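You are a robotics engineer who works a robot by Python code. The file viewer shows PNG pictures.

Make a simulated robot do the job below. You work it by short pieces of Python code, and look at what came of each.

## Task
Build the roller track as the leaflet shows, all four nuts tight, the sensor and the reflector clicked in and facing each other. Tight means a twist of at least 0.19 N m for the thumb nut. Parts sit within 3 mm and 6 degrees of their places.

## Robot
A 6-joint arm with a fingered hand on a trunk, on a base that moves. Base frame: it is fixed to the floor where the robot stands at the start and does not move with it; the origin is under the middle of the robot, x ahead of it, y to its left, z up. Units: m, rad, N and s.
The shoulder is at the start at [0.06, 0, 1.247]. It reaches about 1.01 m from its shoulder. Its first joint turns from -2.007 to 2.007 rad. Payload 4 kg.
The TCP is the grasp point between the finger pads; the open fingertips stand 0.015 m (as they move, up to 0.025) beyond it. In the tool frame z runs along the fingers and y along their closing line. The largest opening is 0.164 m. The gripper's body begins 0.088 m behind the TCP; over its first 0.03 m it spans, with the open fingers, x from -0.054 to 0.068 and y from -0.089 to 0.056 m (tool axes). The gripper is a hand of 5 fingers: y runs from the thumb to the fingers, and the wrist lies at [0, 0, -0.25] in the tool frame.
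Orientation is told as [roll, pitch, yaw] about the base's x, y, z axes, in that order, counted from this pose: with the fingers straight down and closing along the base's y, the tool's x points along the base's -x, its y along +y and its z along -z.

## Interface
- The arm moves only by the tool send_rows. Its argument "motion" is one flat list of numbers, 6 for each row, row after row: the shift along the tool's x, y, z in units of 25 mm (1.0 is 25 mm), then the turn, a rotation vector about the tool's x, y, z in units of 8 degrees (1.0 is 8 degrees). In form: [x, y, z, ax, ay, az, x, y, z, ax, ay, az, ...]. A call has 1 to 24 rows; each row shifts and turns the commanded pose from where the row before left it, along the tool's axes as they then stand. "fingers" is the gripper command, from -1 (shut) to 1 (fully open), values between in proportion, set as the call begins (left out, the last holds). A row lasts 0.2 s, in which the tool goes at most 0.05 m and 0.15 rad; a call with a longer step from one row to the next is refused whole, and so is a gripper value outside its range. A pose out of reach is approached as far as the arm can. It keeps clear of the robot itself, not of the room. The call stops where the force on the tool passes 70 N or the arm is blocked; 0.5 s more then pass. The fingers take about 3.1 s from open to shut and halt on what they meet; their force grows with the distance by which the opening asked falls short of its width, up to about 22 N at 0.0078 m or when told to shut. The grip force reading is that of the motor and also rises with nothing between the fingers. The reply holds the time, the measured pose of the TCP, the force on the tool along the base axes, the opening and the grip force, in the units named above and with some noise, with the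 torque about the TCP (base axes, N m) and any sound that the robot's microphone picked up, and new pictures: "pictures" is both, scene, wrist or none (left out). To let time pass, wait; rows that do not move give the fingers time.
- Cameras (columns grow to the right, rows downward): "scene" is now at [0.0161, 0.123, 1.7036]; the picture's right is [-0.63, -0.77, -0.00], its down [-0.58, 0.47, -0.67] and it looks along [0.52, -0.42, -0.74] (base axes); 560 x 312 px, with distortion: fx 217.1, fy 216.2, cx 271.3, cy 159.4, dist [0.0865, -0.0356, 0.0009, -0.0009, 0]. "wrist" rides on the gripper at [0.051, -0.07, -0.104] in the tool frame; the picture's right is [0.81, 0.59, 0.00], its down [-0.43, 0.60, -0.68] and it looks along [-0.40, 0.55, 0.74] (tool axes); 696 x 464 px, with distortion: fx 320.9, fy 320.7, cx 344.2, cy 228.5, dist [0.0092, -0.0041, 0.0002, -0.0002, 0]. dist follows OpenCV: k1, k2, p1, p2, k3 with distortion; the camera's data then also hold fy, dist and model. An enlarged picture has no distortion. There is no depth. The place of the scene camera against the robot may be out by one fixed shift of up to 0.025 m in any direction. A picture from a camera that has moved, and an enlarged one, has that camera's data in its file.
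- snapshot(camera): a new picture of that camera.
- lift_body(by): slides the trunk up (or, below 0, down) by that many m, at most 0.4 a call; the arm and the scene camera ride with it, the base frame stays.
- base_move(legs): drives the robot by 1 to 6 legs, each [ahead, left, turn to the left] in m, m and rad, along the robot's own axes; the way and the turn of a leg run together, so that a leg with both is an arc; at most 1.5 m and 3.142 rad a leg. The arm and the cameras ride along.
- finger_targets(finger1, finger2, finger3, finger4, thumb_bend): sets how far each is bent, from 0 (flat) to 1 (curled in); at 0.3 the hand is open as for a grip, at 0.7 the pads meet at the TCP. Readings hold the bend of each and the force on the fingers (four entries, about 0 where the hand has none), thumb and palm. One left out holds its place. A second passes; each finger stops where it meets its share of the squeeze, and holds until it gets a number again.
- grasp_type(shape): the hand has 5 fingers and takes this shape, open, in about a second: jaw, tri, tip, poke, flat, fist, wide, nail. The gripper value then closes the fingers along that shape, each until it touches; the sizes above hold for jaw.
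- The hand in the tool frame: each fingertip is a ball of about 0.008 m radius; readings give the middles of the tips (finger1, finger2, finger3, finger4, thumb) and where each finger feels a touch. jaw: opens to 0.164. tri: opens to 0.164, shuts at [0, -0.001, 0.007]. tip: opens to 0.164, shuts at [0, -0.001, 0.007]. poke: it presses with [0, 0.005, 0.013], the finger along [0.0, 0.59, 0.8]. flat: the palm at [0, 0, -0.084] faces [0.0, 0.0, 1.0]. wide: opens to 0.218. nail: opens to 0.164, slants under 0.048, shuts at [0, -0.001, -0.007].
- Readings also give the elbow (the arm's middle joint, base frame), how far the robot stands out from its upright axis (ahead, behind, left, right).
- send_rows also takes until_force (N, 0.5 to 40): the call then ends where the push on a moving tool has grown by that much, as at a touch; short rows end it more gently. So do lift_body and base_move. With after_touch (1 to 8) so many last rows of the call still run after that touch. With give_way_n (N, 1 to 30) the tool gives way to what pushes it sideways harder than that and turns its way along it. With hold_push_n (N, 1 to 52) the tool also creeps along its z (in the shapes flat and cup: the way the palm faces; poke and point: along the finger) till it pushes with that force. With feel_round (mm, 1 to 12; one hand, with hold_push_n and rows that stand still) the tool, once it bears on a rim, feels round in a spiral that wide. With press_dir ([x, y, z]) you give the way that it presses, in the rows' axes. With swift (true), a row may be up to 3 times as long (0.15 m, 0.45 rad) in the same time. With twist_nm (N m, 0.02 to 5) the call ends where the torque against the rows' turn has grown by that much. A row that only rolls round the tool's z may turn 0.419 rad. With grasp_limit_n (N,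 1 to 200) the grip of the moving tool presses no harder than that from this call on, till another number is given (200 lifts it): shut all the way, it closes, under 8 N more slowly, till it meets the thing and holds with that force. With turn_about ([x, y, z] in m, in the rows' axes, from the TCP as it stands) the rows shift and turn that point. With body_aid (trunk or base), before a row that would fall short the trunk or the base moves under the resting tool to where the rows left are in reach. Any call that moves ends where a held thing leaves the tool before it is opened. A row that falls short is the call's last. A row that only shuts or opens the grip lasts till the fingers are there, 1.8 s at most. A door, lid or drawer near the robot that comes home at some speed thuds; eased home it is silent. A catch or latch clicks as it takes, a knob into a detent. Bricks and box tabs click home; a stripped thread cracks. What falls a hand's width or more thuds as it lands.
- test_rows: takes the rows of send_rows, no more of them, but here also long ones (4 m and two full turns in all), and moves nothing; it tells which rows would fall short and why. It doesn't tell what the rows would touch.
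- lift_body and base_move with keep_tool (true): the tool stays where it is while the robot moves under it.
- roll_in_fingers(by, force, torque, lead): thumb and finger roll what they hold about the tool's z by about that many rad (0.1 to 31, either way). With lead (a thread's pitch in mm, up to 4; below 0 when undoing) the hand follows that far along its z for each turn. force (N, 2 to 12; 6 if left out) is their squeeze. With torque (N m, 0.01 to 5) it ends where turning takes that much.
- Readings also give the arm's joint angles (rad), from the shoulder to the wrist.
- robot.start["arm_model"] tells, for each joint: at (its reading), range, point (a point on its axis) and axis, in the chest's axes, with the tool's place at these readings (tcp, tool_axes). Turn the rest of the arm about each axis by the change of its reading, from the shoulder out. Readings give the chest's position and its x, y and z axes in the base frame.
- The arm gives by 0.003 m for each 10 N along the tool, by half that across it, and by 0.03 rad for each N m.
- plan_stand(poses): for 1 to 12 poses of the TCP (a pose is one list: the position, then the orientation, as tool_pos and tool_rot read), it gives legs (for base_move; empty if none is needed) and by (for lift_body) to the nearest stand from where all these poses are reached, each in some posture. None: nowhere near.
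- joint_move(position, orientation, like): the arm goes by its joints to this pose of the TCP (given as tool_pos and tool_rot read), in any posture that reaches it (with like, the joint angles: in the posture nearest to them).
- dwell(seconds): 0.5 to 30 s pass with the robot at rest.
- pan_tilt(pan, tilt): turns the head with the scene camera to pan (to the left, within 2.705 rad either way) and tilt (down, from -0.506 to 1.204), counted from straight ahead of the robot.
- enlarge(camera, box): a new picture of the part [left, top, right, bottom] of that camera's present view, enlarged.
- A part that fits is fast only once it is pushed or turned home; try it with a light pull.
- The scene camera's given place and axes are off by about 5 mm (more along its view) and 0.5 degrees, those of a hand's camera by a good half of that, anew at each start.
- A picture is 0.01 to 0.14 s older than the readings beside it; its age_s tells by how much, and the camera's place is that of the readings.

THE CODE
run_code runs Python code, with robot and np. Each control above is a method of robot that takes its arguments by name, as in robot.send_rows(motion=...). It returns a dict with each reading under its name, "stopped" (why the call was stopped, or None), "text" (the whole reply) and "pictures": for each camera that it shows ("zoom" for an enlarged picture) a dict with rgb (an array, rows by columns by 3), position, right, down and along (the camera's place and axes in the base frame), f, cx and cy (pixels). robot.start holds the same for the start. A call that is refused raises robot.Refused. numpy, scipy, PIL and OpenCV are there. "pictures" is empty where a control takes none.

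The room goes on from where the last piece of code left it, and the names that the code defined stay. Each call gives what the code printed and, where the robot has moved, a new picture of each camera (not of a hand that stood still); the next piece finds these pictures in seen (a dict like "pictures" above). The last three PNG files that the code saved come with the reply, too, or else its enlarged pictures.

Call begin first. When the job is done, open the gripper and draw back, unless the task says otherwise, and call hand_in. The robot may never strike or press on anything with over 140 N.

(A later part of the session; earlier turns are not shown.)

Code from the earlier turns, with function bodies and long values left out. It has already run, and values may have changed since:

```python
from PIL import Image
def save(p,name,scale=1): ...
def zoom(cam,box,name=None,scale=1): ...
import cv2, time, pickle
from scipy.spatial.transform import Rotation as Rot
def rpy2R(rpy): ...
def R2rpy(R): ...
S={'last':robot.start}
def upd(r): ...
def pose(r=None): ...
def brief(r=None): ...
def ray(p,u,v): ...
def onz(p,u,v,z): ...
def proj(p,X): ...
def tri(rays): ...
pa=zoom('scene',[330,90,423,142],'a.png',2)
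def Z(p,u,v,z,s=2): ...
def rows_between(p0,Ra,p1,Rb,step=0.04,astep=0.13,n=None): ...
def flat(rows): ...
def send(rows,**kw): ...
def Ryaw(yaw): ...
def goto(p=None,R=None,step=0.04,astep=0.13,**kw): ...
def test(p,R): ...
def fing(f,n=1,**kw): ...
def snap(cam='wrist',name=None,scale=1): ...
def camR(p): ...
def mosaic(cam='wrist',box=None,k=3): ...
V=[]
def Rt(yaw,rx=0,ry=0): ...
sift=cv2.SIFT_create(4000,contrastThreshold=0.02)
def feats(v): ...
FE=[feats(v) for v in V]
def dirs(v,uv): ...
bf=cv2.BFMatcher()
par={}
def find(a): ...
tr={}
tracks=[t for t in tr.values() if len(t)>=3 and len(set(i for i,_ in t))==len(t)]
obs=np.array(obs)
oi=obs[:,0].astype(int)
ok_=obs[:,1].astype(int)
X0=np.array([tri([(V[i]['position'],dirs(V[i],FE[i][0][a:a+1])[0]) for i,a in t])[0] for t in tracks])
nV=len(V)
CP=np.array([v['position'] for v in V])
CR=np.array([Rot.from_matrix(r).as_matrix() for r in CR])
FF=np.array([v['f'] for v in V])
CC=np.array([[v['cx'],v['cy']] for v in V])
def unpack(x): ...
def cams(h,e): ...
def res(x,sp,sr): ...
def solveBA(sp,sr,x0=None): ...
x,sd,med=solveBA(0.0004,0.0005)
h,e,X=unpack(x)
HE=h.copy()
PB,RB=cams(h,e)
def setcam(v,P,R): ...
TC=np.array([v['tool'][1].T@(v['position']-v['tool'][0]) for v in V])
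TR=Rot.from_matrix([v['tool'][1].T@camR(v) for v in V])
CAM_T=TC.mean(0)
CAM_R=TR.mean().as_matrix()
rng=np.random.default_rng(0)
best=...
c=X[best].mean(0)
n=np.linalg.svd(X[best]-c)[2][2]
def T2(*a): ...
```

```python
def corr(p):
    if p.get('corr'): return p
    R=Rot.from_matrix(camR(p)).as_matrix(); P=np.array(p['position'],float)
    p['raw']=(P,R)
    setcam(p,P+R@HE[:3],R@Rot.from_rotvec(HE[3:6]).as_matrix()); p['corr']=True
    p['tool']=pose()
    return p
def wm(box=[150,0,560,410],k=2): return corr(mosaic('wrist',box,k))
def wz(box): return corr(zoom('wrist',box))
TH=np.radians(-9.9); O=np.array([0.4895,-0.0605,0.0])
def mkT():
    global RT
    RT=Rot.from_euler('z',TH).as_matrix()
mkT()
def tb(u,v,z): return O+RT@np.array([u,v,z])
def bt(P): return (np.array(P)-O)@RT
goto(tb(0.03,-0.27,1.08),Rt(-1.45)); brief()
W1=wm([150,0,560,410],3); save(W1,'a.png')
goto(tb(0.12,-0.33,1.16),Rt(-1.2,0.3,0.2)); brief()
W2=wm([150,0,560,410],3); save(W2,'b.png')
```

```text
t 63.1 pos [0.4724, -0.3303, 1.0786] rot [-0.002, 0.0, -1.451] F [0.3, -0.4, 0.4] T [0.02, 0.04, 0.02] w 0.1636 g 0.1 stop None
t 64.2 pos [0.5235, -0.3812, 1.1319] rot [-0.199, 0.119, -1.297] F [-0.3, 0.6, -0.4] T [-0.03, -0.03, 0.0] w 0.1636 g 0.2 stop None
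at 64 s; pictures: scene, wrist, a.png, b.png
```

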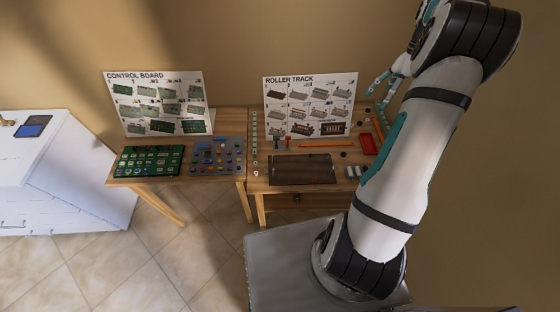

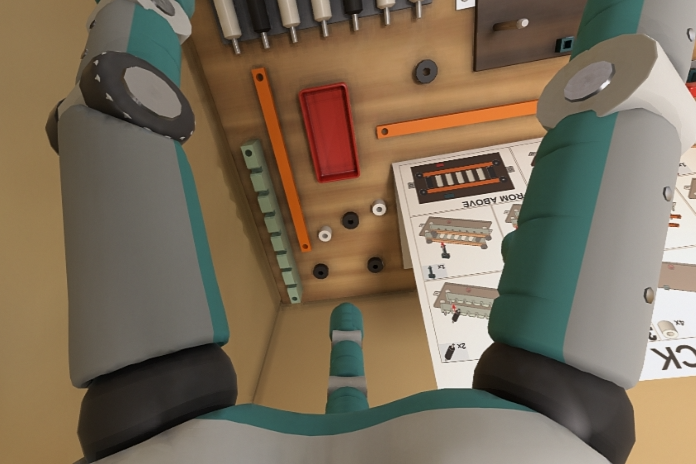

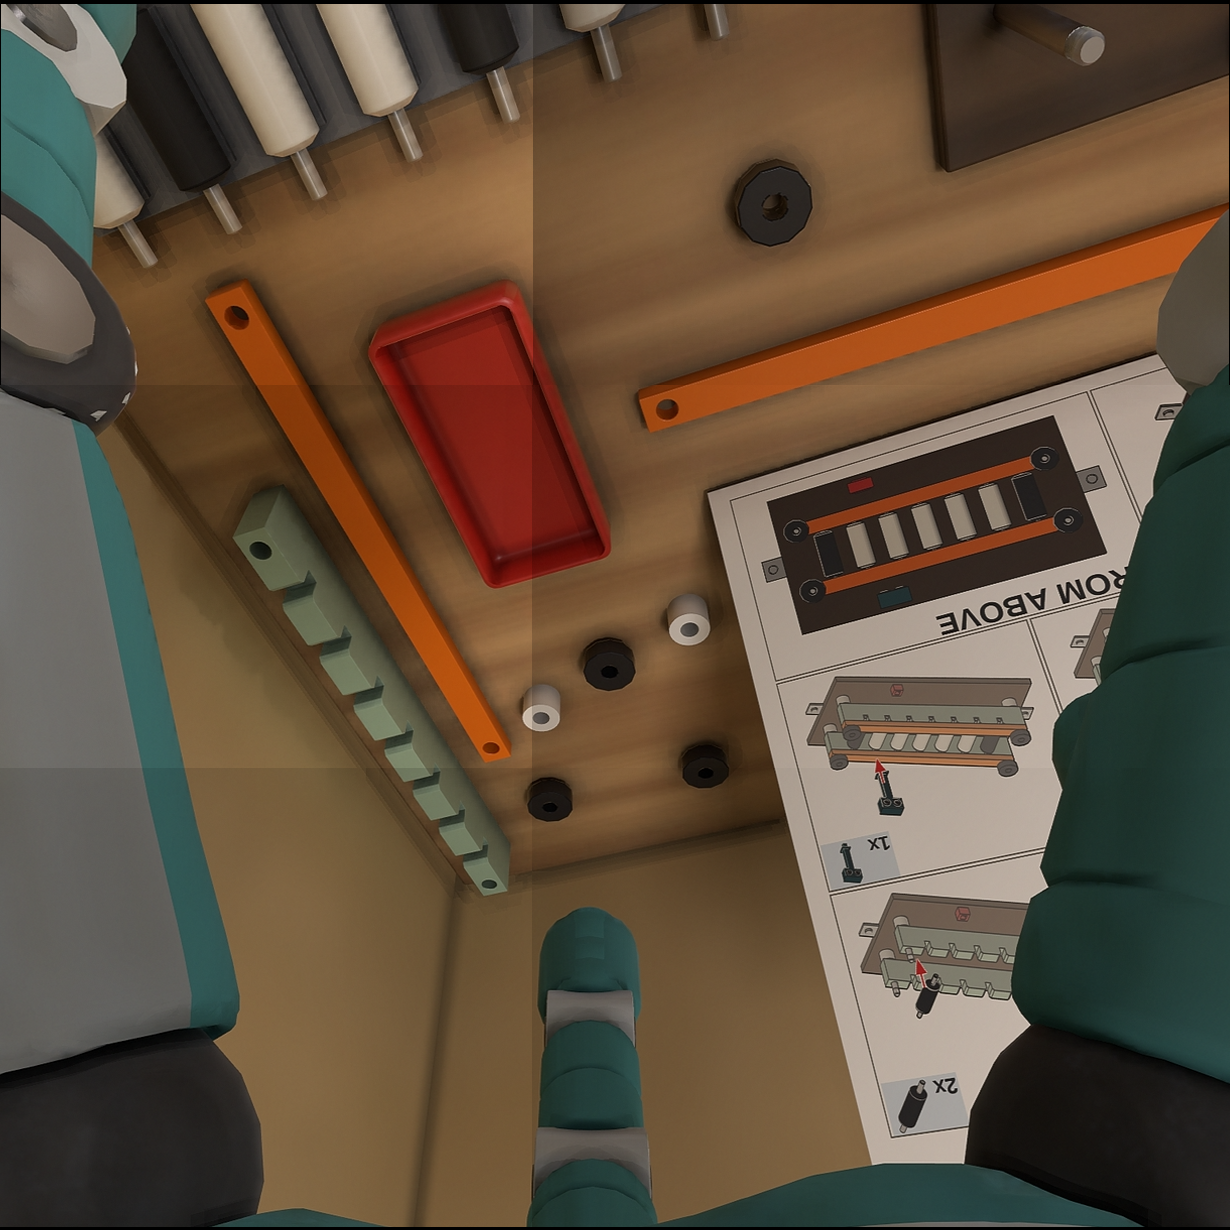

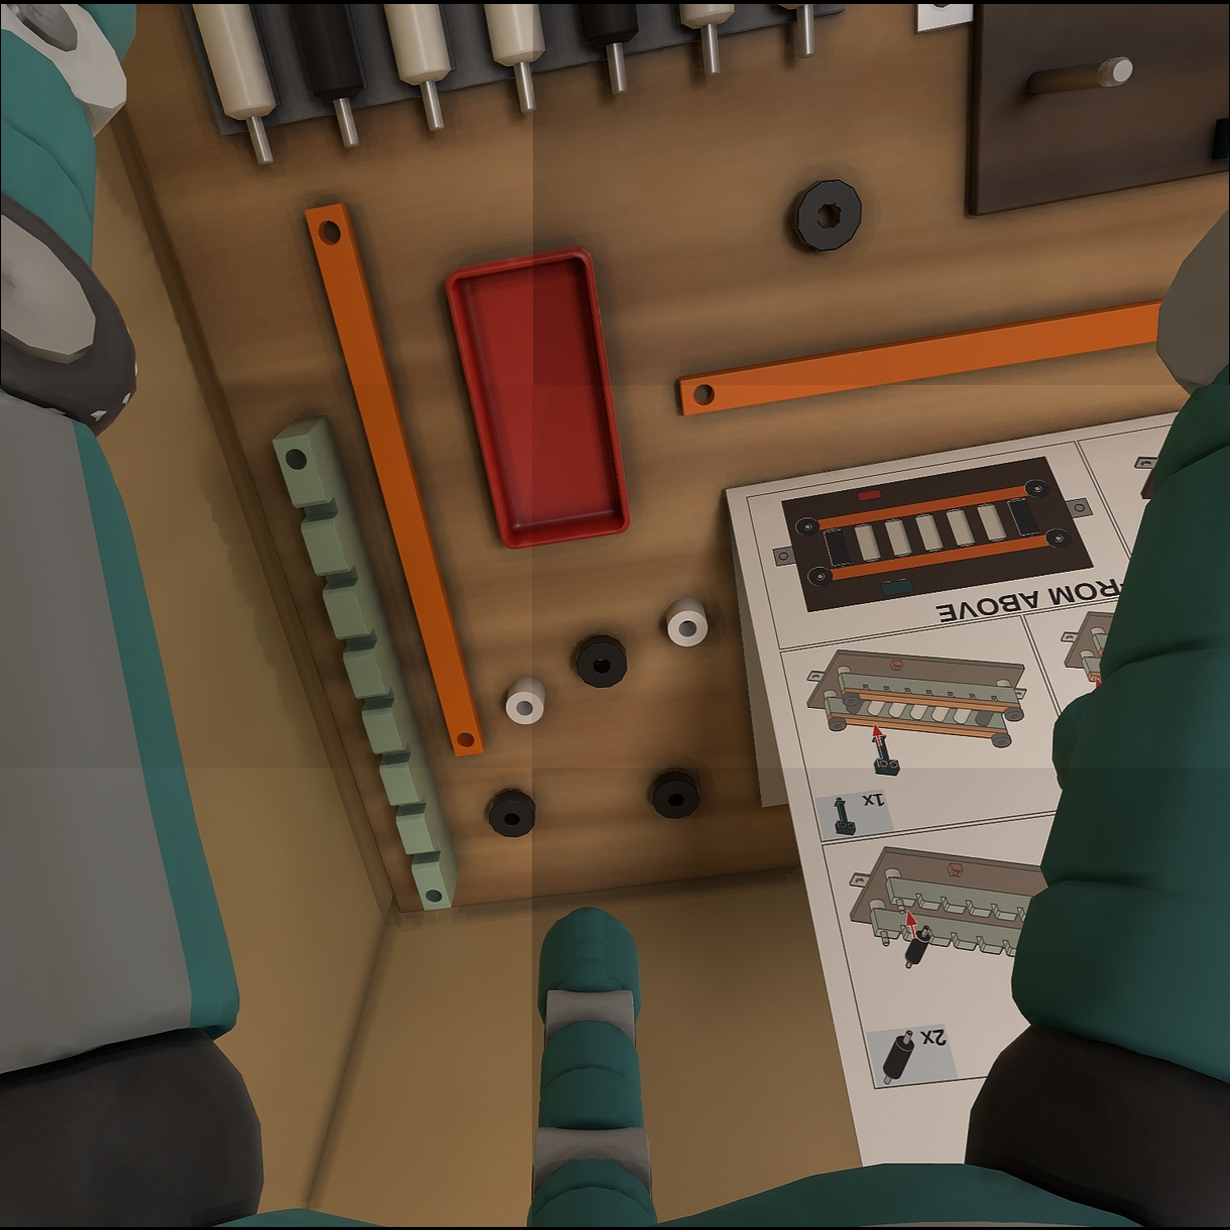

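```python
print(S['last']['text']); print(tb(0.12,-0.33,1.16)); print(test(tb(0.12,-0.33,1.16),Rt(-1.2,0.3,0.2)))
for n,a,b in [('nut1',(773,206),(829,215)),('nut2',(609,671),(601,665)),('nut3',(549,806),(512,818)),('nut4',(705,772),(676,799)),('sp3',(541,717),(525,707)),('sp4',(689,628),(687,627)),
  ('bar2 n',(236,316),(329,231)),('bar2 f',(490,747),(465,739)),('bar1 r',(667,408),(703,394)),('railR n',(260,549),(296,458)),('railR f',(489,884),(433,896)),('leafcorner',(707,491),(726,489)),('studBR',(1089,48),(1120,69)),('tray',(497,586),(507,546)),('tray',(608,555),(629,528)),('tray',(370,352),(447,283))]:
    X_,r_=T2((W1,*a),(W2,*b)); print(n,bt(X_),r_)
for p,u,v in[(W1,457,885),(W2,391,897),(W2,800,868),(W2,200,330),(W2,215,330),(W1,775,820),(W2,762,806)]: print(bt(onz(p,u,v,0.802)))
# vertical corner line from wrist and scene views
def vline(views):
    A=[];b=[]
    for p,u,v in views:
        o,d=ray(p,u,v); n=np.array([-d[1],d[0]]); n/=np.linalg.norm(n); A.append(n); b.append(n@o[:2])
    s=np.linalg.lstsq(np.array(A),np.array(b),rcond=None)[0]; return bt([*s,0]),np.array(A)@s-b
print(vline([(W1,416,1220),(W1,445,980),(W2,312,1200),(W2,370,980),(pa,680/2,20/2),(pa,625/2,120/2)]))
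p=zoom('scene',[255,60,375,150],'a.png',2); 
```

```text
time_s: 64.2
tool_pos: [0.5235, -0.3812, 1.1319]
tool_rot: [-0.199, 0.119, -1.297]
ft_force: [-0.3, 0.6, -0.4]
wrist_torque: [-0.03, -0.03, 0.0]
width: 0.1636
grip_force: 0.2
shape: tri
bend: [0.03, 0.3, 0.3, 0.0, 0.3]
finger forces: [0.0, 0.1, 0.0, 0.0, 0.0, 0.0]
fingertips: [[0.1099, -0.0358, -0.0079], [0.0533, 0.0736, 0.0052], [-0.0526, 0.073, 0.0068], [-0.1133, -0.0364, -0.0111], [-0.0001, -0.0896, 0.0076]]
joint angles: [0.653, 0.71, 0.0, 1.236, -0.089, 1.408, -0.916]
elbow: [0.2675, -0.1552, 1.4875]
out of reach, approached as far as the arm can: row 3 (row 3: joint 5 at its end (1 is at the shoulder); short by 0.013 m and 0.052 rad)
joints allow a turn about the tool's z of: [3.84, -2.094]
trunk travel left (down, up): [-0.775, 0.215]
robot x, y, heading: [-0.0013, 0.0013, -0.005]
stands out: [0.64, 0.308, 0.308, 0.511]
chest position: [0.0027, -0.0006, 1.2474]
chest axes: [[1.0, 0.0, -0.0014], [0.0, 1.0, 0.0005], [0.0014, -0.0005, 1.0]]
head pan, tilt: [-0.201, 1.0]
[ 0.551  -0.4062  1.16  ]
would fall short: row 1 (row 1: joint 5 at its end (1 is at the shoulder); short by 0.046 m and 0.14 rad; the last pose is in reach with the trunk moved by 0.2 m; with body_aid the robot looks for a place from which the rows are in reach)
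fingertips at the last pose, as now bent (base frame): [[0.486, -0.318, 1.2], [0.596, -0.329, 1.144], [0.631, -0.427, 1.123], [0.56, -0.525, 1.16], [0.47, -0.439, 1.181]]
nut1 [ 0.0691 -0.2102  0.8157] [0.09 0.09]
nut2 [ 0.2629 -0.3355  0.815 ] [0.51 0.51]
nut3 [ 0.3536 -0.402   0.8145] [0.17 0.17]
nut4 [ 0.3544 -0.3073  0.8146] [0.27 0.27]
sp3 [ 0.2802 -0.3794  0.8177] [0.36 0.36]
sp4 [ 0.2468 -0.2888  0.8171] [0.5 0.5]
bar2 n [ 0.0411 -0.4168  0.8128] [0.32 0.32]
bar2 f [ 0.2993 -0.4176  0.8107] [0.34 0.34]
bar1 r [ 0.1343 -0.2681  0.8102] [0.55 0.55]
railR n [ 0.1263 -0.4513  0.8386] [0.31 0.31]
railR f [ 0.3862 -0.4529  0.8361] [0.64 0.64]
leafcorner [ 0.1819 -0.2619  0.8051] [0.18 0.18]
studBR [ 0.0353 -0.1284  0.8835] [0.43 0.43]
tray [ 0.1889 -0.3685  0.8211] [1.83 1.83]
tray [ 0.1855 -0.3105  0.8282] [0.11 0.11]
tray [ 0.0683 -0.3708  0.8214] [0.32 0.32]
[ 0.4233 -0.4938  0.802 ]
[ 0.4116 -0.4924  0.802 ]
[ 0.4258 -0.2398  0.802 ]
[ 0.0709 -0.49    0.802 ]
[ 0.072  -0.4833  0.802 ]
[ 0.4252 -0.2789  0.802 ]
[ 0.376  -0.2589  0.802 ]
(array([ 0.4655, -0.5169,  0.    ]), array([-0.    , -0.0001, -0.0009,  0.001 ,  0.0001, -0.0001]))
at 64 s; pictures: scene, wrist, a.png
```

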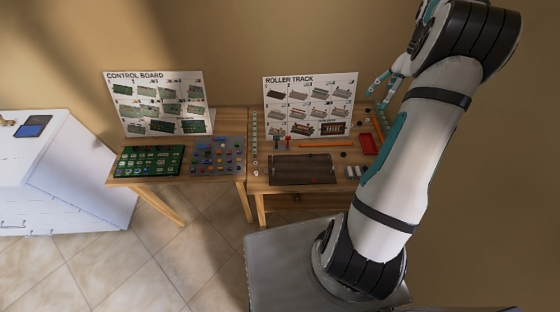

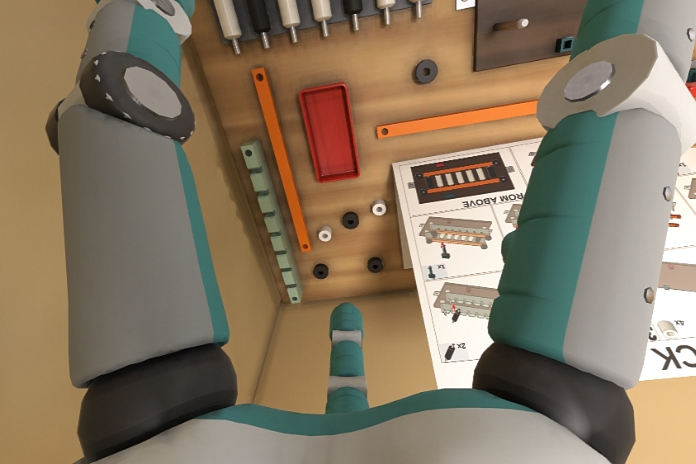

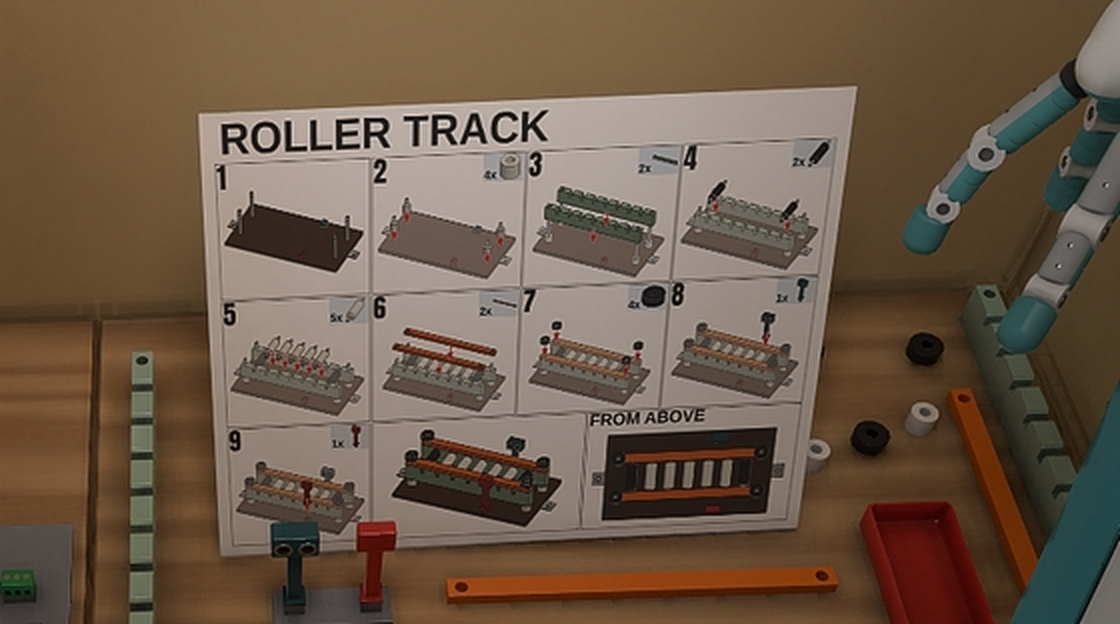

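```python
STD=('time_s','tool_pos','tool_rot','ft_force','wrist_torque','width','grip_force','shape','bend','finger forces','fingertips','joint angles','elbow','trunk travel','robot x','stands out','chest','head pan','joints allow')
def extra(r):
    for l in r['text'].split('\n'):
        if not l.startswith(STD): print('  >>',l)
def upd(r):
    S['last']=r; extra(r); return r
def send(rows,**kw):
    r=None
    for i in range(0,len(rows),24):
        r=upd(robot.send_rows(motion=flat(rows[i:i+24]),**kw))
        if r['stopped'] or 'out of reach' in r['text']: 
            print('STOPPED:',r['stopped']); break
    return r
def tbrief(r=None):
    r=r or S['last']
    print('t',r['time_s'],'uvz',np.round(bt(r['tool_pos'])*1000,1),'rot',r['tool_rot'],'F',r['ft_force'],'T',r['wrist_torque'],'w',r['width'],'g',r['grip_force'])
def basepx(X):
    t,R=pose(); P=t+R@CAM_T; C=R@CAM_R
    c=(np.atleast_2d(X)-P)@C
    return c[:,:2]/c[:,2:]*320.9+[344.2,228.5]
def look(X,k=6,name=None):
    u,v=basepx(X)[0]; w,h=696/k,464/k
    l=min(max(0,u-w/2),696-w); t=min(max(0,v-h/2),464-h)
    p=wz([l,t,l+w,t+h])
    if name: save(p,name)
    return p
def tile(ps,name,cols=2,scale=1):
    ims=[(p['rgb'] if isinstance(p,dict) else p) for p in ps]
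    h=max(i.shape[0] for i in ims); w=max(i.shape[1] for i in ims)
    ims=[np.pad(i,((0,h-i.shape[0]),(0,w-i.shape[1]),(0,0))) for i in ims]
    while len(ims)%cols: ims.append(ims[0]*0)
    im=np.vstack([np.hstack(ims[i:i+cols]) for i in range(0,len(ims),cols)])
    if scale!=1: im=cv2.resize(im,None,fx=scale,fy=scale,interpolation=cv2.INTER_AREA if scale<1 else cv2.INTER_CUBIC)
    Image.fromarray(im).save(name)
goto(tb(0.0,-0.15,1.10),Rt(-0.8))
goto(tb(-0.04,0.10,1.0),Rt(-0.3))
goto(tb(-0.04,0.12,0.93),Rt(-0.3)); tbrief()
A=[look(tb(-0.035,0.13,0.878)),look(tb(0.035,0.13,0.878)),look(tb(-0.02,0.205,0.815)),look(tb(0.035,0.205,0.815))]
tile(A,'a.png')
```

```text
t 69.2 uvz [-39.5 119.9 930.6] rot [0.005, 0.0, -0.299] F [0.1, -0.2, 0.0] T [-0.01, -0.01, -0.01] w 0.1636 g 0.0
at 69 s; pictures: scene, wrist, a.png
```

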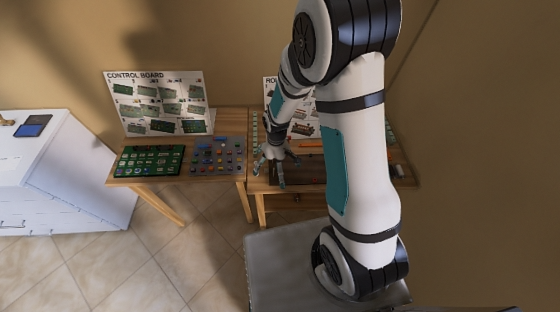

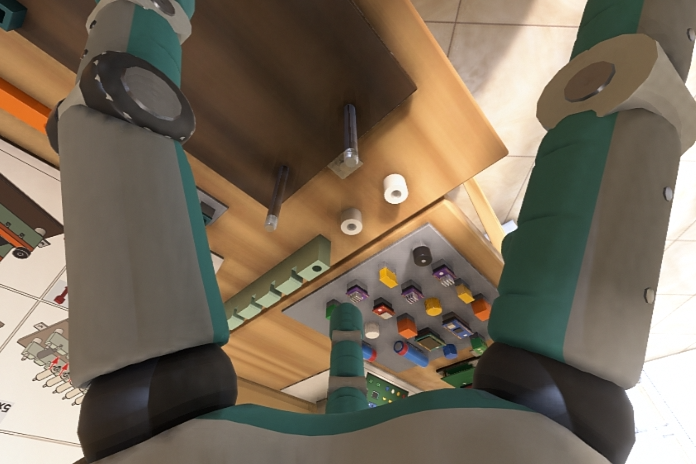

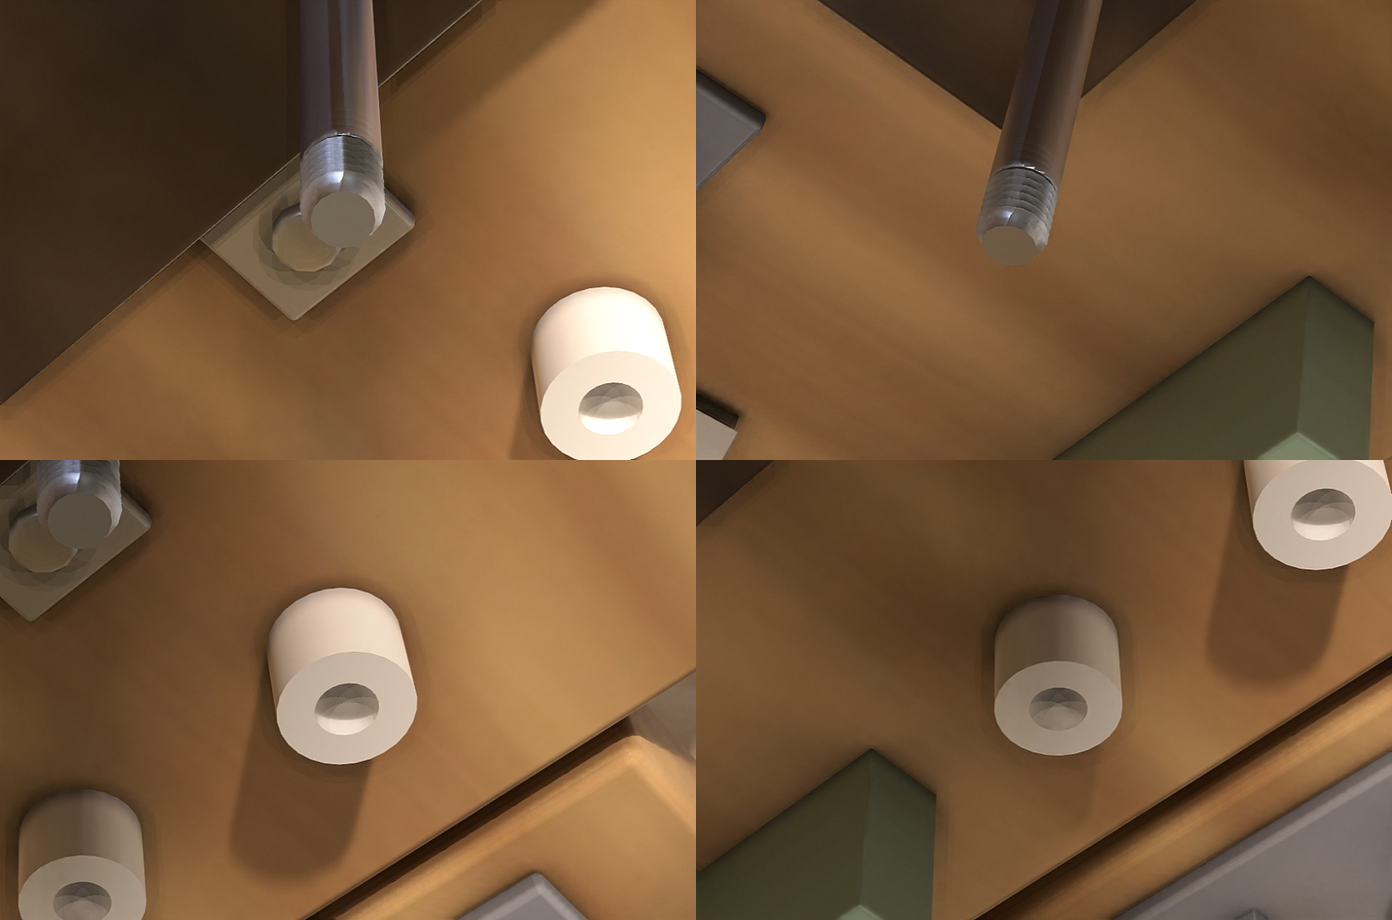

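```python
from scipy.ndimage import map_coordinates
EZ=np.array([0,0,1.])
def basis(ax,ref):
    ax=ax/np.linalg.norm(ax); e1=ref-ax*(ref@ax); e1/=np.linalg.norm(e1); return e1,np.cross(ax,e1)
def circ(c,ax,r,cam,a0=0,a1=360,n=40):
    # angle 0 faces the camera
    e1,e2=basis(np.array(ax,float),cam-c); a=np.radians(np.linspace(a0,a1,n,endpoint=(a1-a0<360)))
    return c+r*(np.outer(np.cos(a),e1)+np.outer(np.sin(a),e2)), -np.outer(np.sin(a),e1)+np.outer(np.cos(a),e2)
def seg(a,b,n=20,m=0.08):
    a=np.array(a,float);b=np.array(b,float); t=np.linspace(m,1-m,n)[:,None]; return a+(b-a)*t, np.tile((b-a)/np.linalg.norm(b-a),(n,1))
def sil(a,b,r,cam,n=12,m=0.1):
    a=np.array(a,float);b=np.array(b,float); ax=(b-a)/np.linalg.norm(b-a); e1,e2=basis(ax,cam-a); D=(cam-a)@e1; c=r/D; s=np.sqrt(1-c*c)
    return [seg(a+r*(c*e1+k*s*e2),b+r*(c*e1+k*s*e2),n,m) for k in(1,-1)]
def cat(L): return np.vstack([l[0] for l in L]),np.vstack([l[1] for l in L])
def prep(p):
    if 'lg' not in p:
        im=cv2.GaussianBlur(p['rgb'].astype(np.float32),(0,0),0.9); p['lg']=np.sqrt(im+4)*16
    return p['lg']
def search(p,uv,nn,w,thr):
    im=prep(p); s=np.arange(-w-1,w+1.01,0.5)
    q=uv[:,None,:]+s[None,:,None]*nn[:,None,:]
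    tt=np.c_[-nn[:,1],nn[:,0]]
    pr=0
    for k in(-1.5,0,1.5):
        qq=q+k*tt[:,None,:]
        pr=pr+np.stack([map_coordinates(im[...,c],[qq[...,1],qq[...,0]],order=1,mode='nearest') for c in range(3)],-1)/3
    g=np.linalg.norm(pr[:,2:]-pr[:,:-2],axis=2); s=s[1:-1]
    sc=np.minimum(g,thr*8)**0.7*np.exp(-0.5*(s/(0.7*w))**2)
    pk=(g[:,1:-1]>=g[:,2:])&(g[:,1:-1]>g[:,:-2])
    i=np.argmax(sc[:,1:-1]*pk,1)+1; r=np.arange(len(uv))
    a,b,c=g[r,i-1],g[r,i],g[r,i+1]; den=a-2*b+c
    off=s[i]+0.25*(a-c)/np.where(np.abs(den)<1e-6,-1,den)
    H,W=im.shape[:2]
    ok=(b>thr)&pk[r,i-1]&(uv[:,0]>5)&(uv[:,0]<W-5)&(uv[:,1]>5)&(uv[:,1]<H-5)
    return off,ok
def fit(model,x0,views,ws=(12,6,3,2),prior=None,thr=2.0,verbose=True,mask=None):
    # model(x,cam,i)-> list of (points,tangents); x in mm / mrad like units
    x=np.array(x0,float); x00=x.copy(); prior=np.full(len(x),20.) if prior is None else np.array(prior,float)
    for w in ws:
      for rep in range(2):
        M=[]
        for i,p in enumerate(views):
            P,T=cat(model(x,p['position'],i)); uv=proj(p,P); t=proj(p,P+1e-4*T)-uv; t/=np.linalg.norm(t,axis=1)[:,None]; nn=np.c_[t[:,1],-t[:,0]]
            off,ok=search(p,uv,nn,w,thr)
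            if mask is not None: ok&=mask(p,uv,P)
            M.append((uv+off[:,None]*nn,nn,ok))
        def rs(x):
            return np.concatenate([((proj(p,cat(model(x,p['position'],i))[0])-m[0])*m[1]).sum(1)[m[2]] for i,(p,m) in enumerate(zip(views,M))])
        c=max(0.6,w/4)
        for it in range(4):
            r0=rs(x); J=np.stack([(rs(x+1e-3*np.eye(len(x))[k])-r0)/1e-3 for k in range(len(x))],1)
            wt=1/(1+(r0/c)**2)**(1 if it<2 else 2)
            A=J.T@(J*wt[:,None])/4+np.diag(1/prior**2)
            x=x-np.linalg.solve(A,J.T@(wt*r0)/4+(x-x00)/prior**2)
    r0=rs(x); sd=np.sqrt(np.diag(np.linalg.inv(A)))
    info=dict(sd=sd,inl=int((np.abs(r0)<1).sum()),n=sum(len(m[2]) for m in M),med=float(np.median(np.abs(r0))))
    if verbose: print('fit',np.round(x,2),'sd',np.round(sd,2),'inl',info['inl'],'/',info['n'],'med',round(info['med'],2))
    S['fit']=info
    return x
def draw(p,L,col=(0,255,0),im=None):
    im=p['rgb'].copy() if im is None else im
    for u,v in proj(p,cat(L)[0]):
        if abs(u)<5000 and abs(v)<5000: cv2.circle(im,(int(round(u*8)),int(round(v*8))),8,col,-1,cv2.LINE_AA,3)
    return im
def tm(u,v,z): return tb(u/1000,v/1000,z/1000)
OPENPOLY=np.array([[200,0],[200,140],[238,350],[245,400],[318,400],[322,295],[370,295],[378,380],[465,380],[480,300],[505,220],[530,90],[560,40],[560,0]],np.float32)
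def openmask(p,uv,P):
    b=(uv-[p['cx'],p['cy']])/p['f']*320.9+[344.2,228.5]
    return np.array([cv2.pointPolygonTest(OPENPOLY,(float(a),float(c)),False)>0 for a,c in b])
def stud_m(u,v,zt,cam,r=4.,rt=3.):
    return [circ(tm(u,v,zt),EZ,rt/1000,cam,n=16)]+sil(tm(u,v,815),tm(u,v,zt-3),r/1000,cam,14)
def plate_m(x,cam,i):
    u0,v0,a,hu,hv,z,su,sv,zt,r,rt=x; a=a/1000
    def q(u,v): return u0+u*np.cos(a)-v*np.sin(a), v0+u*np.sin(a)+v*np.cos(a)
    L=[]
    C=[tm(*q(s*hu,t*hv),z) for s,t in[(1,1),(1,-1),(-1,-1),(-1,1)]]
    for k in range(4): L.append(seg(C[k],C[(k+1)%4],20))
    for s in(1,-1):
        for t in(1,-1): L+=stud_m(*q(s*su,t*sv),zt,cam,r,rt)
    return L
xp=fit(plate_m,[0,0,0,79,150,810.5,36,130,882,4,3],V,ws=(10,6,3,2),mask=openmask)
tile([draw(V[k],plate_m(xp,V[k]['position'],0)) for k in(6,10)],'a.png')
```

```text
fit [ -0.37  -1.06   0.26  80.17 150.4  811.11  36.16 128.5  883.99   4.02   2.95] sd [0.04 0.04 0.3  0.07 0.1  0.18 0.04 0.05 0.14 0.03 0.05] inl 1954 / 3072 med 0.32
at 69 s; pictures: a.png
```

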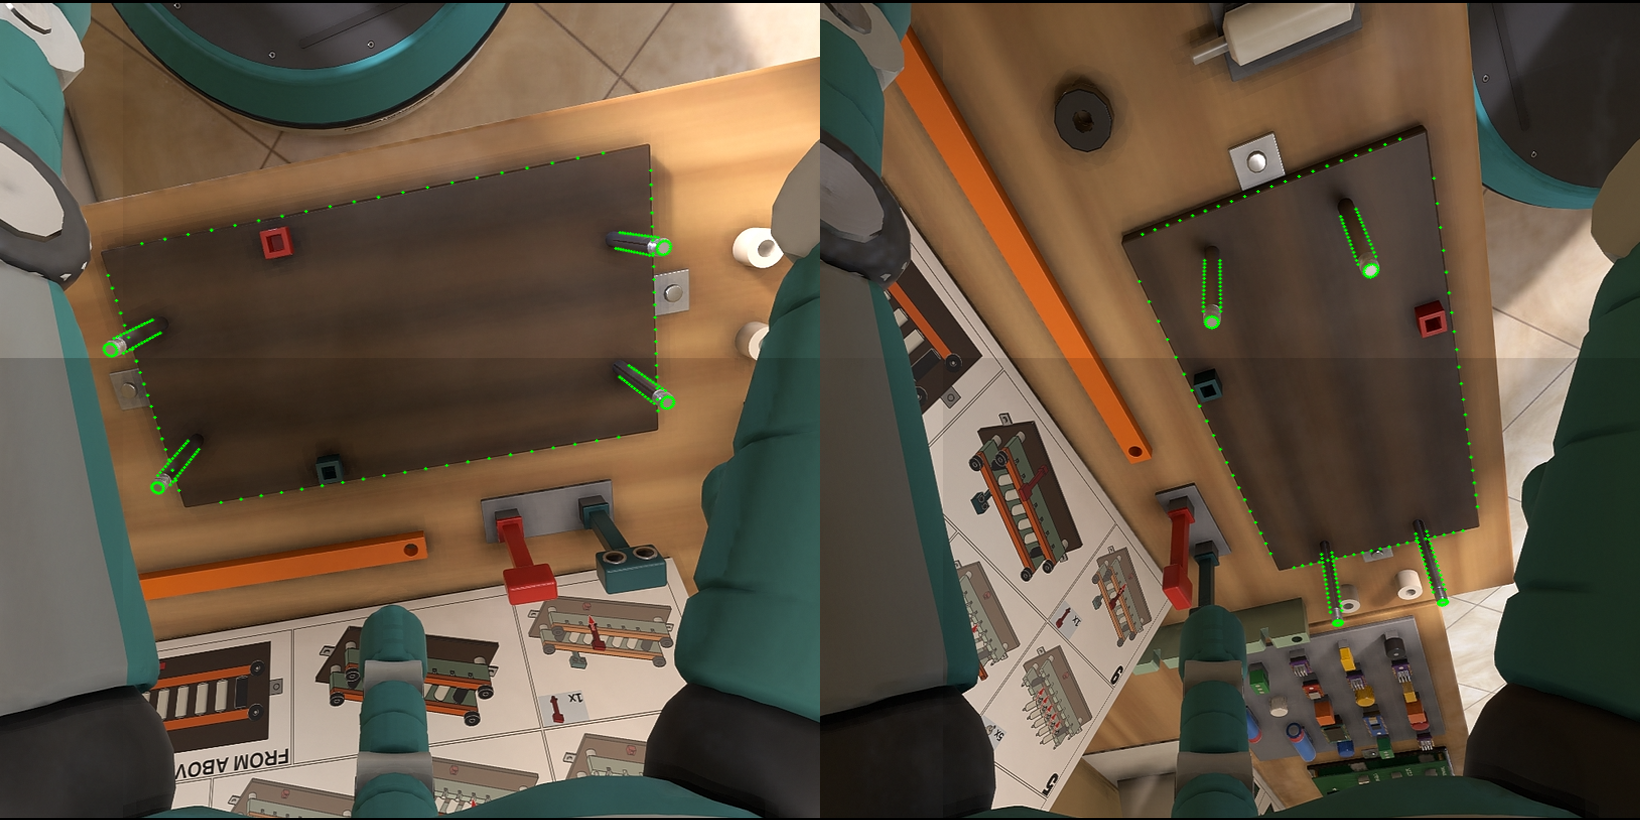

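```python
O=tm(xp[0],xp[1],0); TH+=xp[2]/1000; mkT(); print(O,TH)
SU,SV,ZS,ZP=36.1,128.4,884.0,811.1
def tube_m(c,ax,r,ri,h,cam):
    # c = centre of the top face, ax = unit axis pointing up
    b=c-ax*h
    return [circ(c,ax,r,cam,n=40),circ(c,ax,ri,cam,n=24),circ(b,ax,r,cam,-75,75,16)]+sil(b,c,r,cam,8,0.15)
goto(tb(-0.09,0.19,0.93),Rt(-1.0)); tbrief()
B=[look(tb(-0.02,0.205,0.815)),look(tb(0.035,0.205,0.815))]
def sp_m(x,cam,i): return tube_m(tm(*x[:3]),EZ,x[3]/1000,x[4]/1000,x[5]/1000,cam)
g1=bt(onz(A[2],347,708-460,0.818))*1000; g2=bt(onz(A[3],1058-696,708-460,0.818))*1000; print(g1,g2)
s1=fit(sp_m,[*g1,10,4.5,16],[A[2],B[0]],ws=(24,12,6,3))
s2=fit(sp_m,[*g2,10,4.5,16],[A[3],B[1]],ws=(24,12,6,3))
tile([draw(p,sp_m(s,p['position'],0)) for p,s in[(A[2],s1),(B[0],s1),(A[3],s2),(B[1],s2)]],'a.png')
```

```text
[ 0.489  -0.0615  0.    ] -0.17252312105563355
t 70.9 uvz [-89.9 189.9 931.1] rot [-0.005, -0.008, -0.998] F [-0.3, 0.3, -0.8] T [0.01, -0.02, -0.01] w 0.1636 g 0.0
[-17.8574 206.1191 818.    ] [ 35.2502 208.1191 818.    ]
fit [-17.1  207.24 816.45  10.08   4.6   16.22] sd [0.07 0.07 0.14 0.04 0.06 0.19] inl 129 / 192 med 0.17
fit [ 36.31 209.28 816.49  10.1    4.59  13.42] sd [0.11 0.09 0.16 0.04 0.07 0.19] inl 121 / 192 med 0.15
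at 71 s; pictures: scene, wrist, a.png
```

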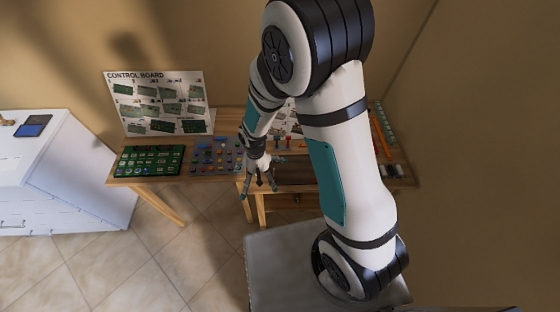

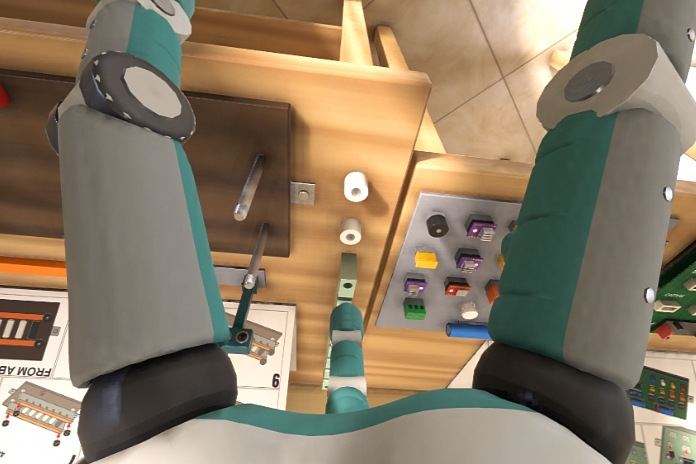

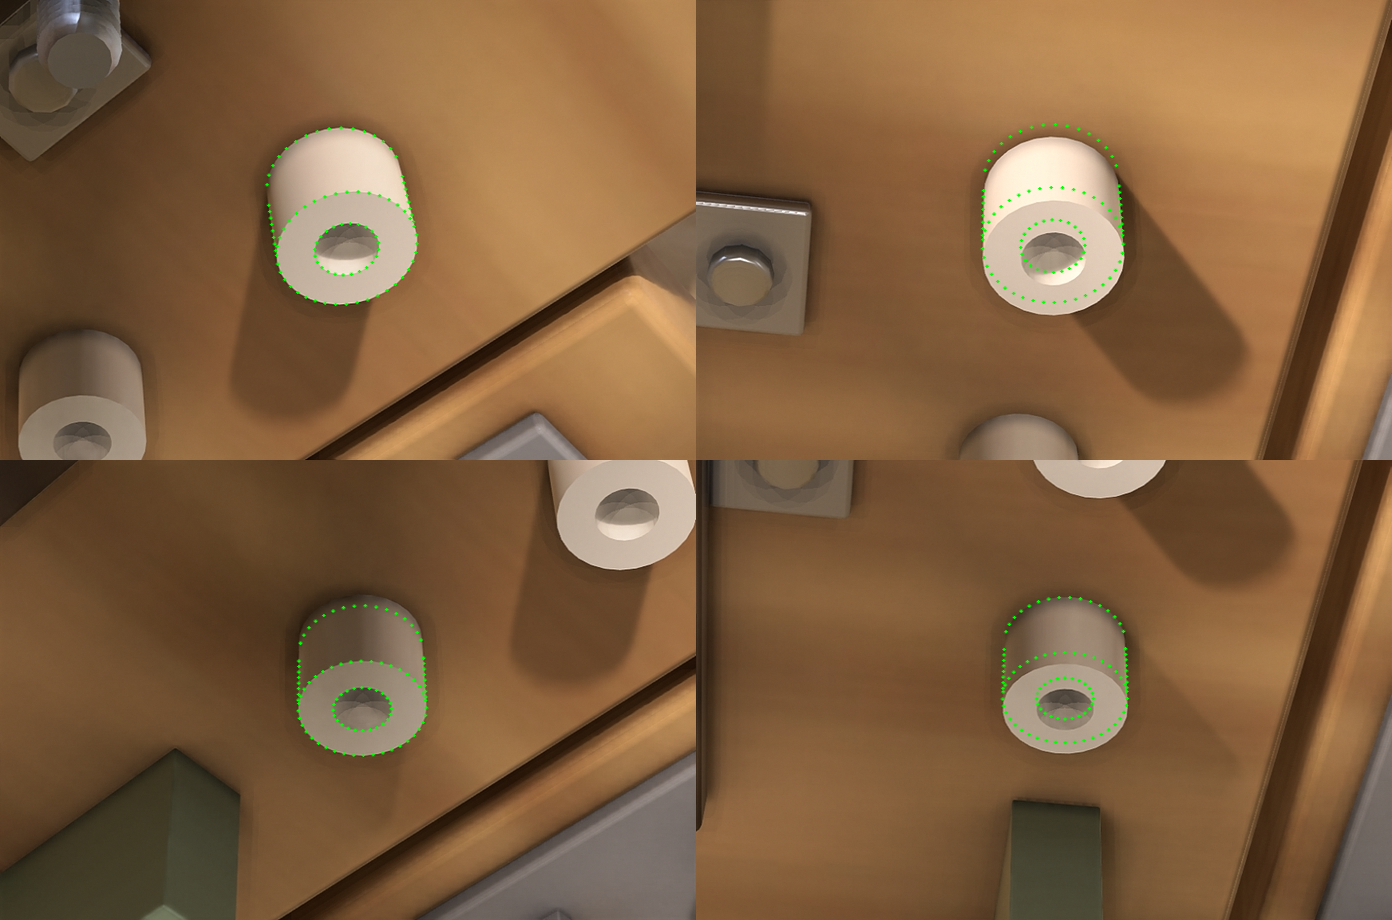

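```python
def spfit1(p,g):
    return fit(lambda x,cam,i: tube_m(tm(x[0],x[1],817.5),EZ,0.0101,0.0046,0.016,cam),g[:2],[p],ws=(24,12,6,3),verbose=False)
log=[]
steps=[(0,0,0),(0.3,0,0),(0.3,0,0),(0.3,0,0),(0,0.3,0),(0,0.3,0),(0,0.3,0),(0,0,0),(-1,0,0),(0,-1,0),(3,0,0),(-3,0,0)]
for d in steps:
    t,R=pose()
    dd=R.T@RT@np.array(d)/25
    r=send([[*dd,0,0,0]])
    p=look(tb(-0.02,0.205,0.815))
    s=spfit1(p,s1)
    cam=bt(p['position'])*1000
    print(d,'tool',np.round(bt(r['tool_pos'])*1000,1),r['tool_rot'],'cam',np.round(cam,1),'spacer',np.round(s,2),'px',np.round(proj(p,tm(*s,817.5))[0]-[p['cx'],p['cy']],1),r['joint angles'],r['robot x, y, heading'])
```

```text
>> mean force: [-0.05, -0.21, -0.12]
(0, 0, 0) tool [-89.9 190.1 931.1] [-0.005, -0.007, -0.996] cam [-175.5  180.9 1039.6] spacer [-15.68 207.4 ] px [  67.5 -215.1] [-0.363, 0.501, 0.0, 2.236, -0.017, 0.405, -0.194] [-0.0013, 0.0013, -0.005]
(0.3, 0, 0) tool [-88.2 190.4 931.4] [-0.005, -0.007, -0.996] cam [-174.3  179.1 1039. ] spacer [-16.66 205.85] px [  67.1 -220.4] [-0.363, 0.503, 0.0, 2.234, -0.017, 0.407, -0.195] [-0.0013, 0.0013, -0.005]
(0.3, 0, 0) tool [-88.2 190.3 931.3] [-0.005, -0.007, -0.996] cam [-174.4  179.1 1038.9] spacer [-16.8  205.91] px [  67.7 -220. ] [-0.363, 0.503, 0.0, 2.234, -0.017, 0.407, -0.195] [-0.0013, 0.0013, -0.005]
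(0.3, 0, 0) tool [-89.2 190.1 931.1] [-0.005, -0.007, -0.996] cam [-174.8  180.4 1039.6] spacer [-16.47 206.96] px [  67.9 -224.4] [-0.363, 0.503, 0.0, 2.232, -0.017, 0.408, -0.195] [-0.0013, 0.0013, -0.005]
(0, 0.3, 0) tool [-89.4 190.1 931.2] [-0.005, -0.007, -0.996] cam [-175.   180.6 1039.6] spacer [-16.45 206.95] px [  66.4 -223.5] [-0.363, 0.503, 0.0, 2.232, -0.017, 0.408, -0.194] [-0.0013, 0.0013, -0.005]
(0, 0.3, 0) tool [-89.1 191.1 932.1] [-0.005, -0.007, -0.996] cam [-174.5  180.5 1040.2] spacer [-16.22 206.58] px [  64.8 -228.2] [-0.363, 0.499, 0.0, 2.234, -0.017, 0.41, -0.194] [-0.0013, 0.0013, -0.005]
(0, 0.3, 0) tool [-87.3 191.7 931.1] [-0.005, -0.007, -0.996] cam [-174.   181.4 1039.9] spacer [-16.75 207.17] px [  64.9 -230.3] [-0.363, 0.501, 0.0, 2.231, -0.017, 0.412, -0.195] [-0.0013, 0.0013, -0.005]
  >> mean force: [0.18, -0.11, 0.43]
(0, 0, 0) tool [-87.2 191.8 931.1] [-0.005, -0.007, -0.996] cam [-173.9  181.4 1039.9] spacer [-16.72 207.18] px [  64.8 -231.2] [-0.363, 0.501, 0.0, 2.231, -0.017, 0.412, -0.195] [-0.0013, 0.0013, -0.005]
(-1, 0, 0) tool [-88.3 192.5 931. ] [-0.005, -0.007, -0.996] cam [-175.6  182.6 1040.3] spacer [-16.86 207.45] px [  56.  -226.4] [-0.367, 0.501, 0.0, 2.232, -0.017, 0.41, -0.19] [-0.0013, 0.0013, -0.005]
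(0, -1, 0) tool [-88.5 190.1 931.3] [-0.005, -0.007, -0.996] cam [-173.5  180.7 1042.2] spacer [-13.84 207.02] px [  64.8 -228.7] [-0.363, 0.499, 0.0, 2.232, -0.017, 0.41, -0.195] [-0.0013, 0.0013, -0.005]
(3, 0, 0) tool [-85.1 190.7 930.8] [-0.005, -0.007, -0.996] cam [-172.1  182.5 1040.8] spacer [-15.97 208.44] px [  66.2 -240. ] [-0.361, 0.503, 0.0, 2.227, -0.017, 0.414, -0.197] [-0.0013, 0.0013, -0.005]
(-3, 0, 0) tool [-89.6 190.6 930.1] [-0.004, -0.007, -0.996] cam [-175.2  181.6 1040.2] spacer [-16.07 208.04] px [  68.2 -223.1] [-0.363, 0.499, 0.0, 2.236, -0.017, 0.408, -0.194] [-0.0013, 0.0013, -0.005]
at 76 s; pictures: scene, wrist, 192_zoom.png, 194_zoom.png, 196_zoom.png
```

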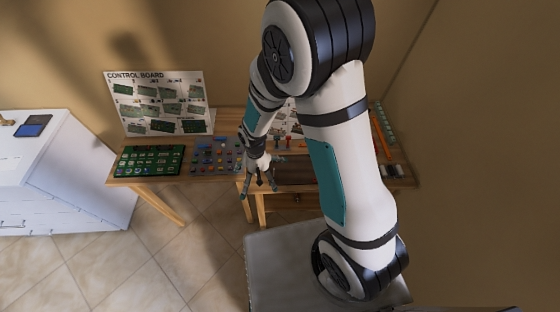

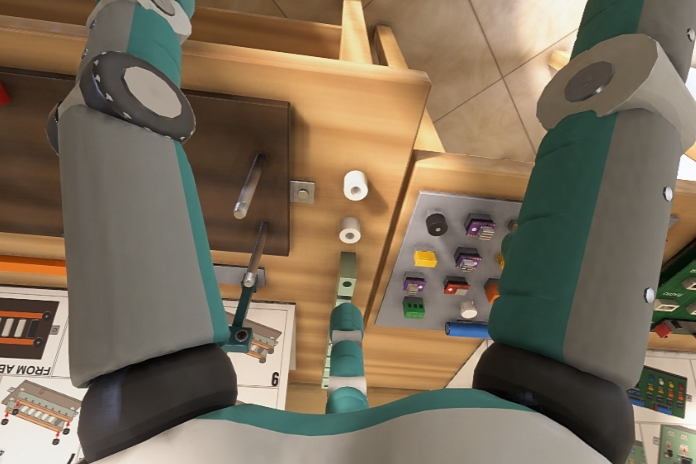

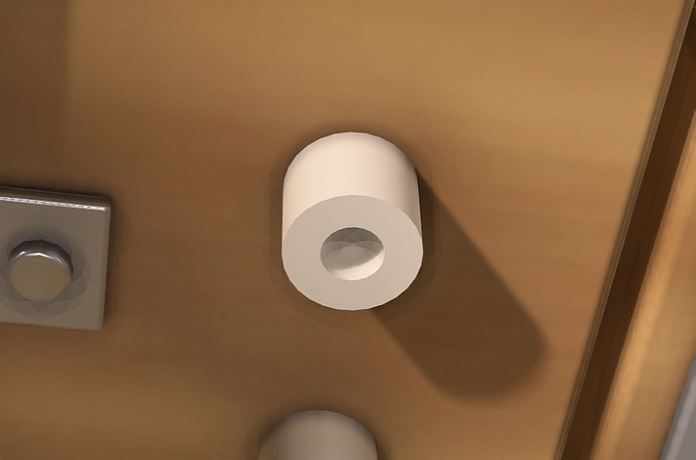

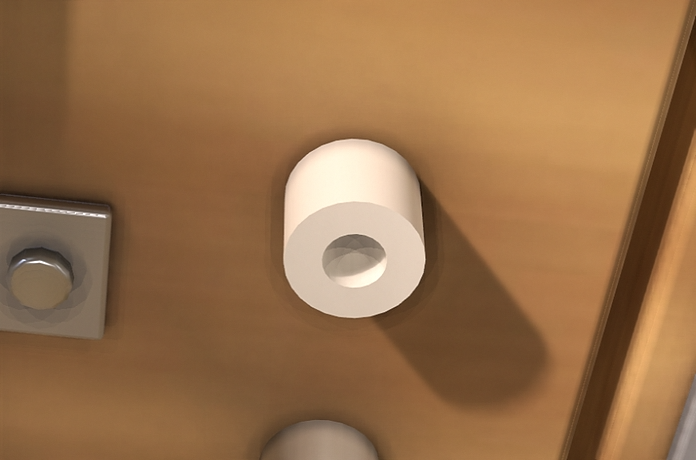

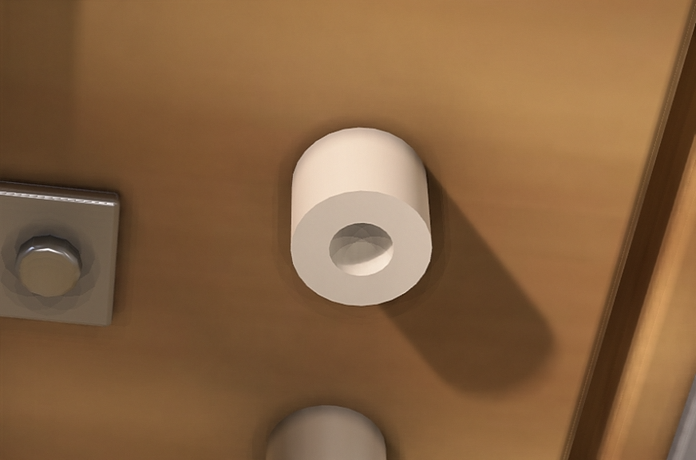

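```python
def tray(u,v):
    d=CAM_R@np.array([(u-344.2)/320.9,(v-228.5)/320.9,1]); return CAM_T,d
def onx(u,v,x):
    o,d=tray(u,v); return (o+d*(x-o[0])/d[0])*1000
print('open knuckle',onx(148,90,0.010),'root',onx(157,420,0.0))
print('f0 knuckle',onx(856-696,104,0.010),'distal',onx(953-696,105,0.009))
print('f-.7 knuckle',onx(240,621-464,0.010),'distal',onx(312,162,0.009))
print('shut knuckle',onx(293,198,0.010),'distal',onx(341,195,0.009))
print('nail knuckle',onx(215,133,0.010),'distal',onx(297,150,0.009))
def tproj(X):
    c=(np.atleast_2d(X)-CAM_T)@CAM_R; return c[:,:2]/c[:,2:]*320.9+[344.2,228.5]
print(tproj(np.array(S['last']['fingertips'])))
goto(tb(-0.09,0.19,0.96),-0.1725)
r=upd(robot.grasp_type(shape='tip')); r=fing(-0.45); print(r['fingertips'],r['width'])
robot.pan_tilt(pan=0.1,tilt=0.95)
p=wz([200,80,490,273]); im=p['rgb'].copy()
for X_ in r['fingertips']:
    c=(np.array(X_)-CAM_T)@CAM_R; uv=c[:2]/c[2]*p['f']+[p['cx'],p['cy']]
    cv2.circle(im,(int(uv[0]),int(uv[1])),int(0.008/np.linalg.norm(c)*p['f']),(255,255,0),1)
Image.fromarray(im).save('a.png')
ps=snap('scene'); uv=proj(ps,pose()[0]+[0,0,0.06])[0]; zoom('scene',[uv[0]-47,uv[1]-26,uv[0]+47,uv[1]+26],'b.png',2)
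```

```text
open knuckle [ 10.     -75.3212 -49.3686] root [  0.     -46.0386 -93.7734]
f0 knuckle [ 10.     -72.5676 -50.1234] distal [  9.     -56.7115 -16.4167]
f-.7 knuckle [ 10.     -55.1549 -44.6189] distal [  9.     -32.2047 -14.6033]
shut knuckle [ 10.     -38.0053 -41.4958] distal [  9.     -15.8358 -15.1641]
nail knuckle [ 10.     -62.1854 -44.4706] distal [  9.     -39.3257 -17.0022]
[[ 658.3215 -103.1281]
 [ 516.8947  245.061 ]
 [ 346.1141  311.0549]
 [ 113.8161  281.4991]
 [ 170.9307    2.6481]]
  >> mean force: [-0.07, -0.01, -0.14]
[[0.1107, -0.0364, -0.009], [0.0186, 0.0245, 0.006], [-0.0182, 0.024, 0.0057], [-0.1133, -0.0364, -0.0111], [-0.0005, -0.0314, 0.0076]] 0.0458
at 83 s; pictures: scene, wrist, a.png, b.png
```

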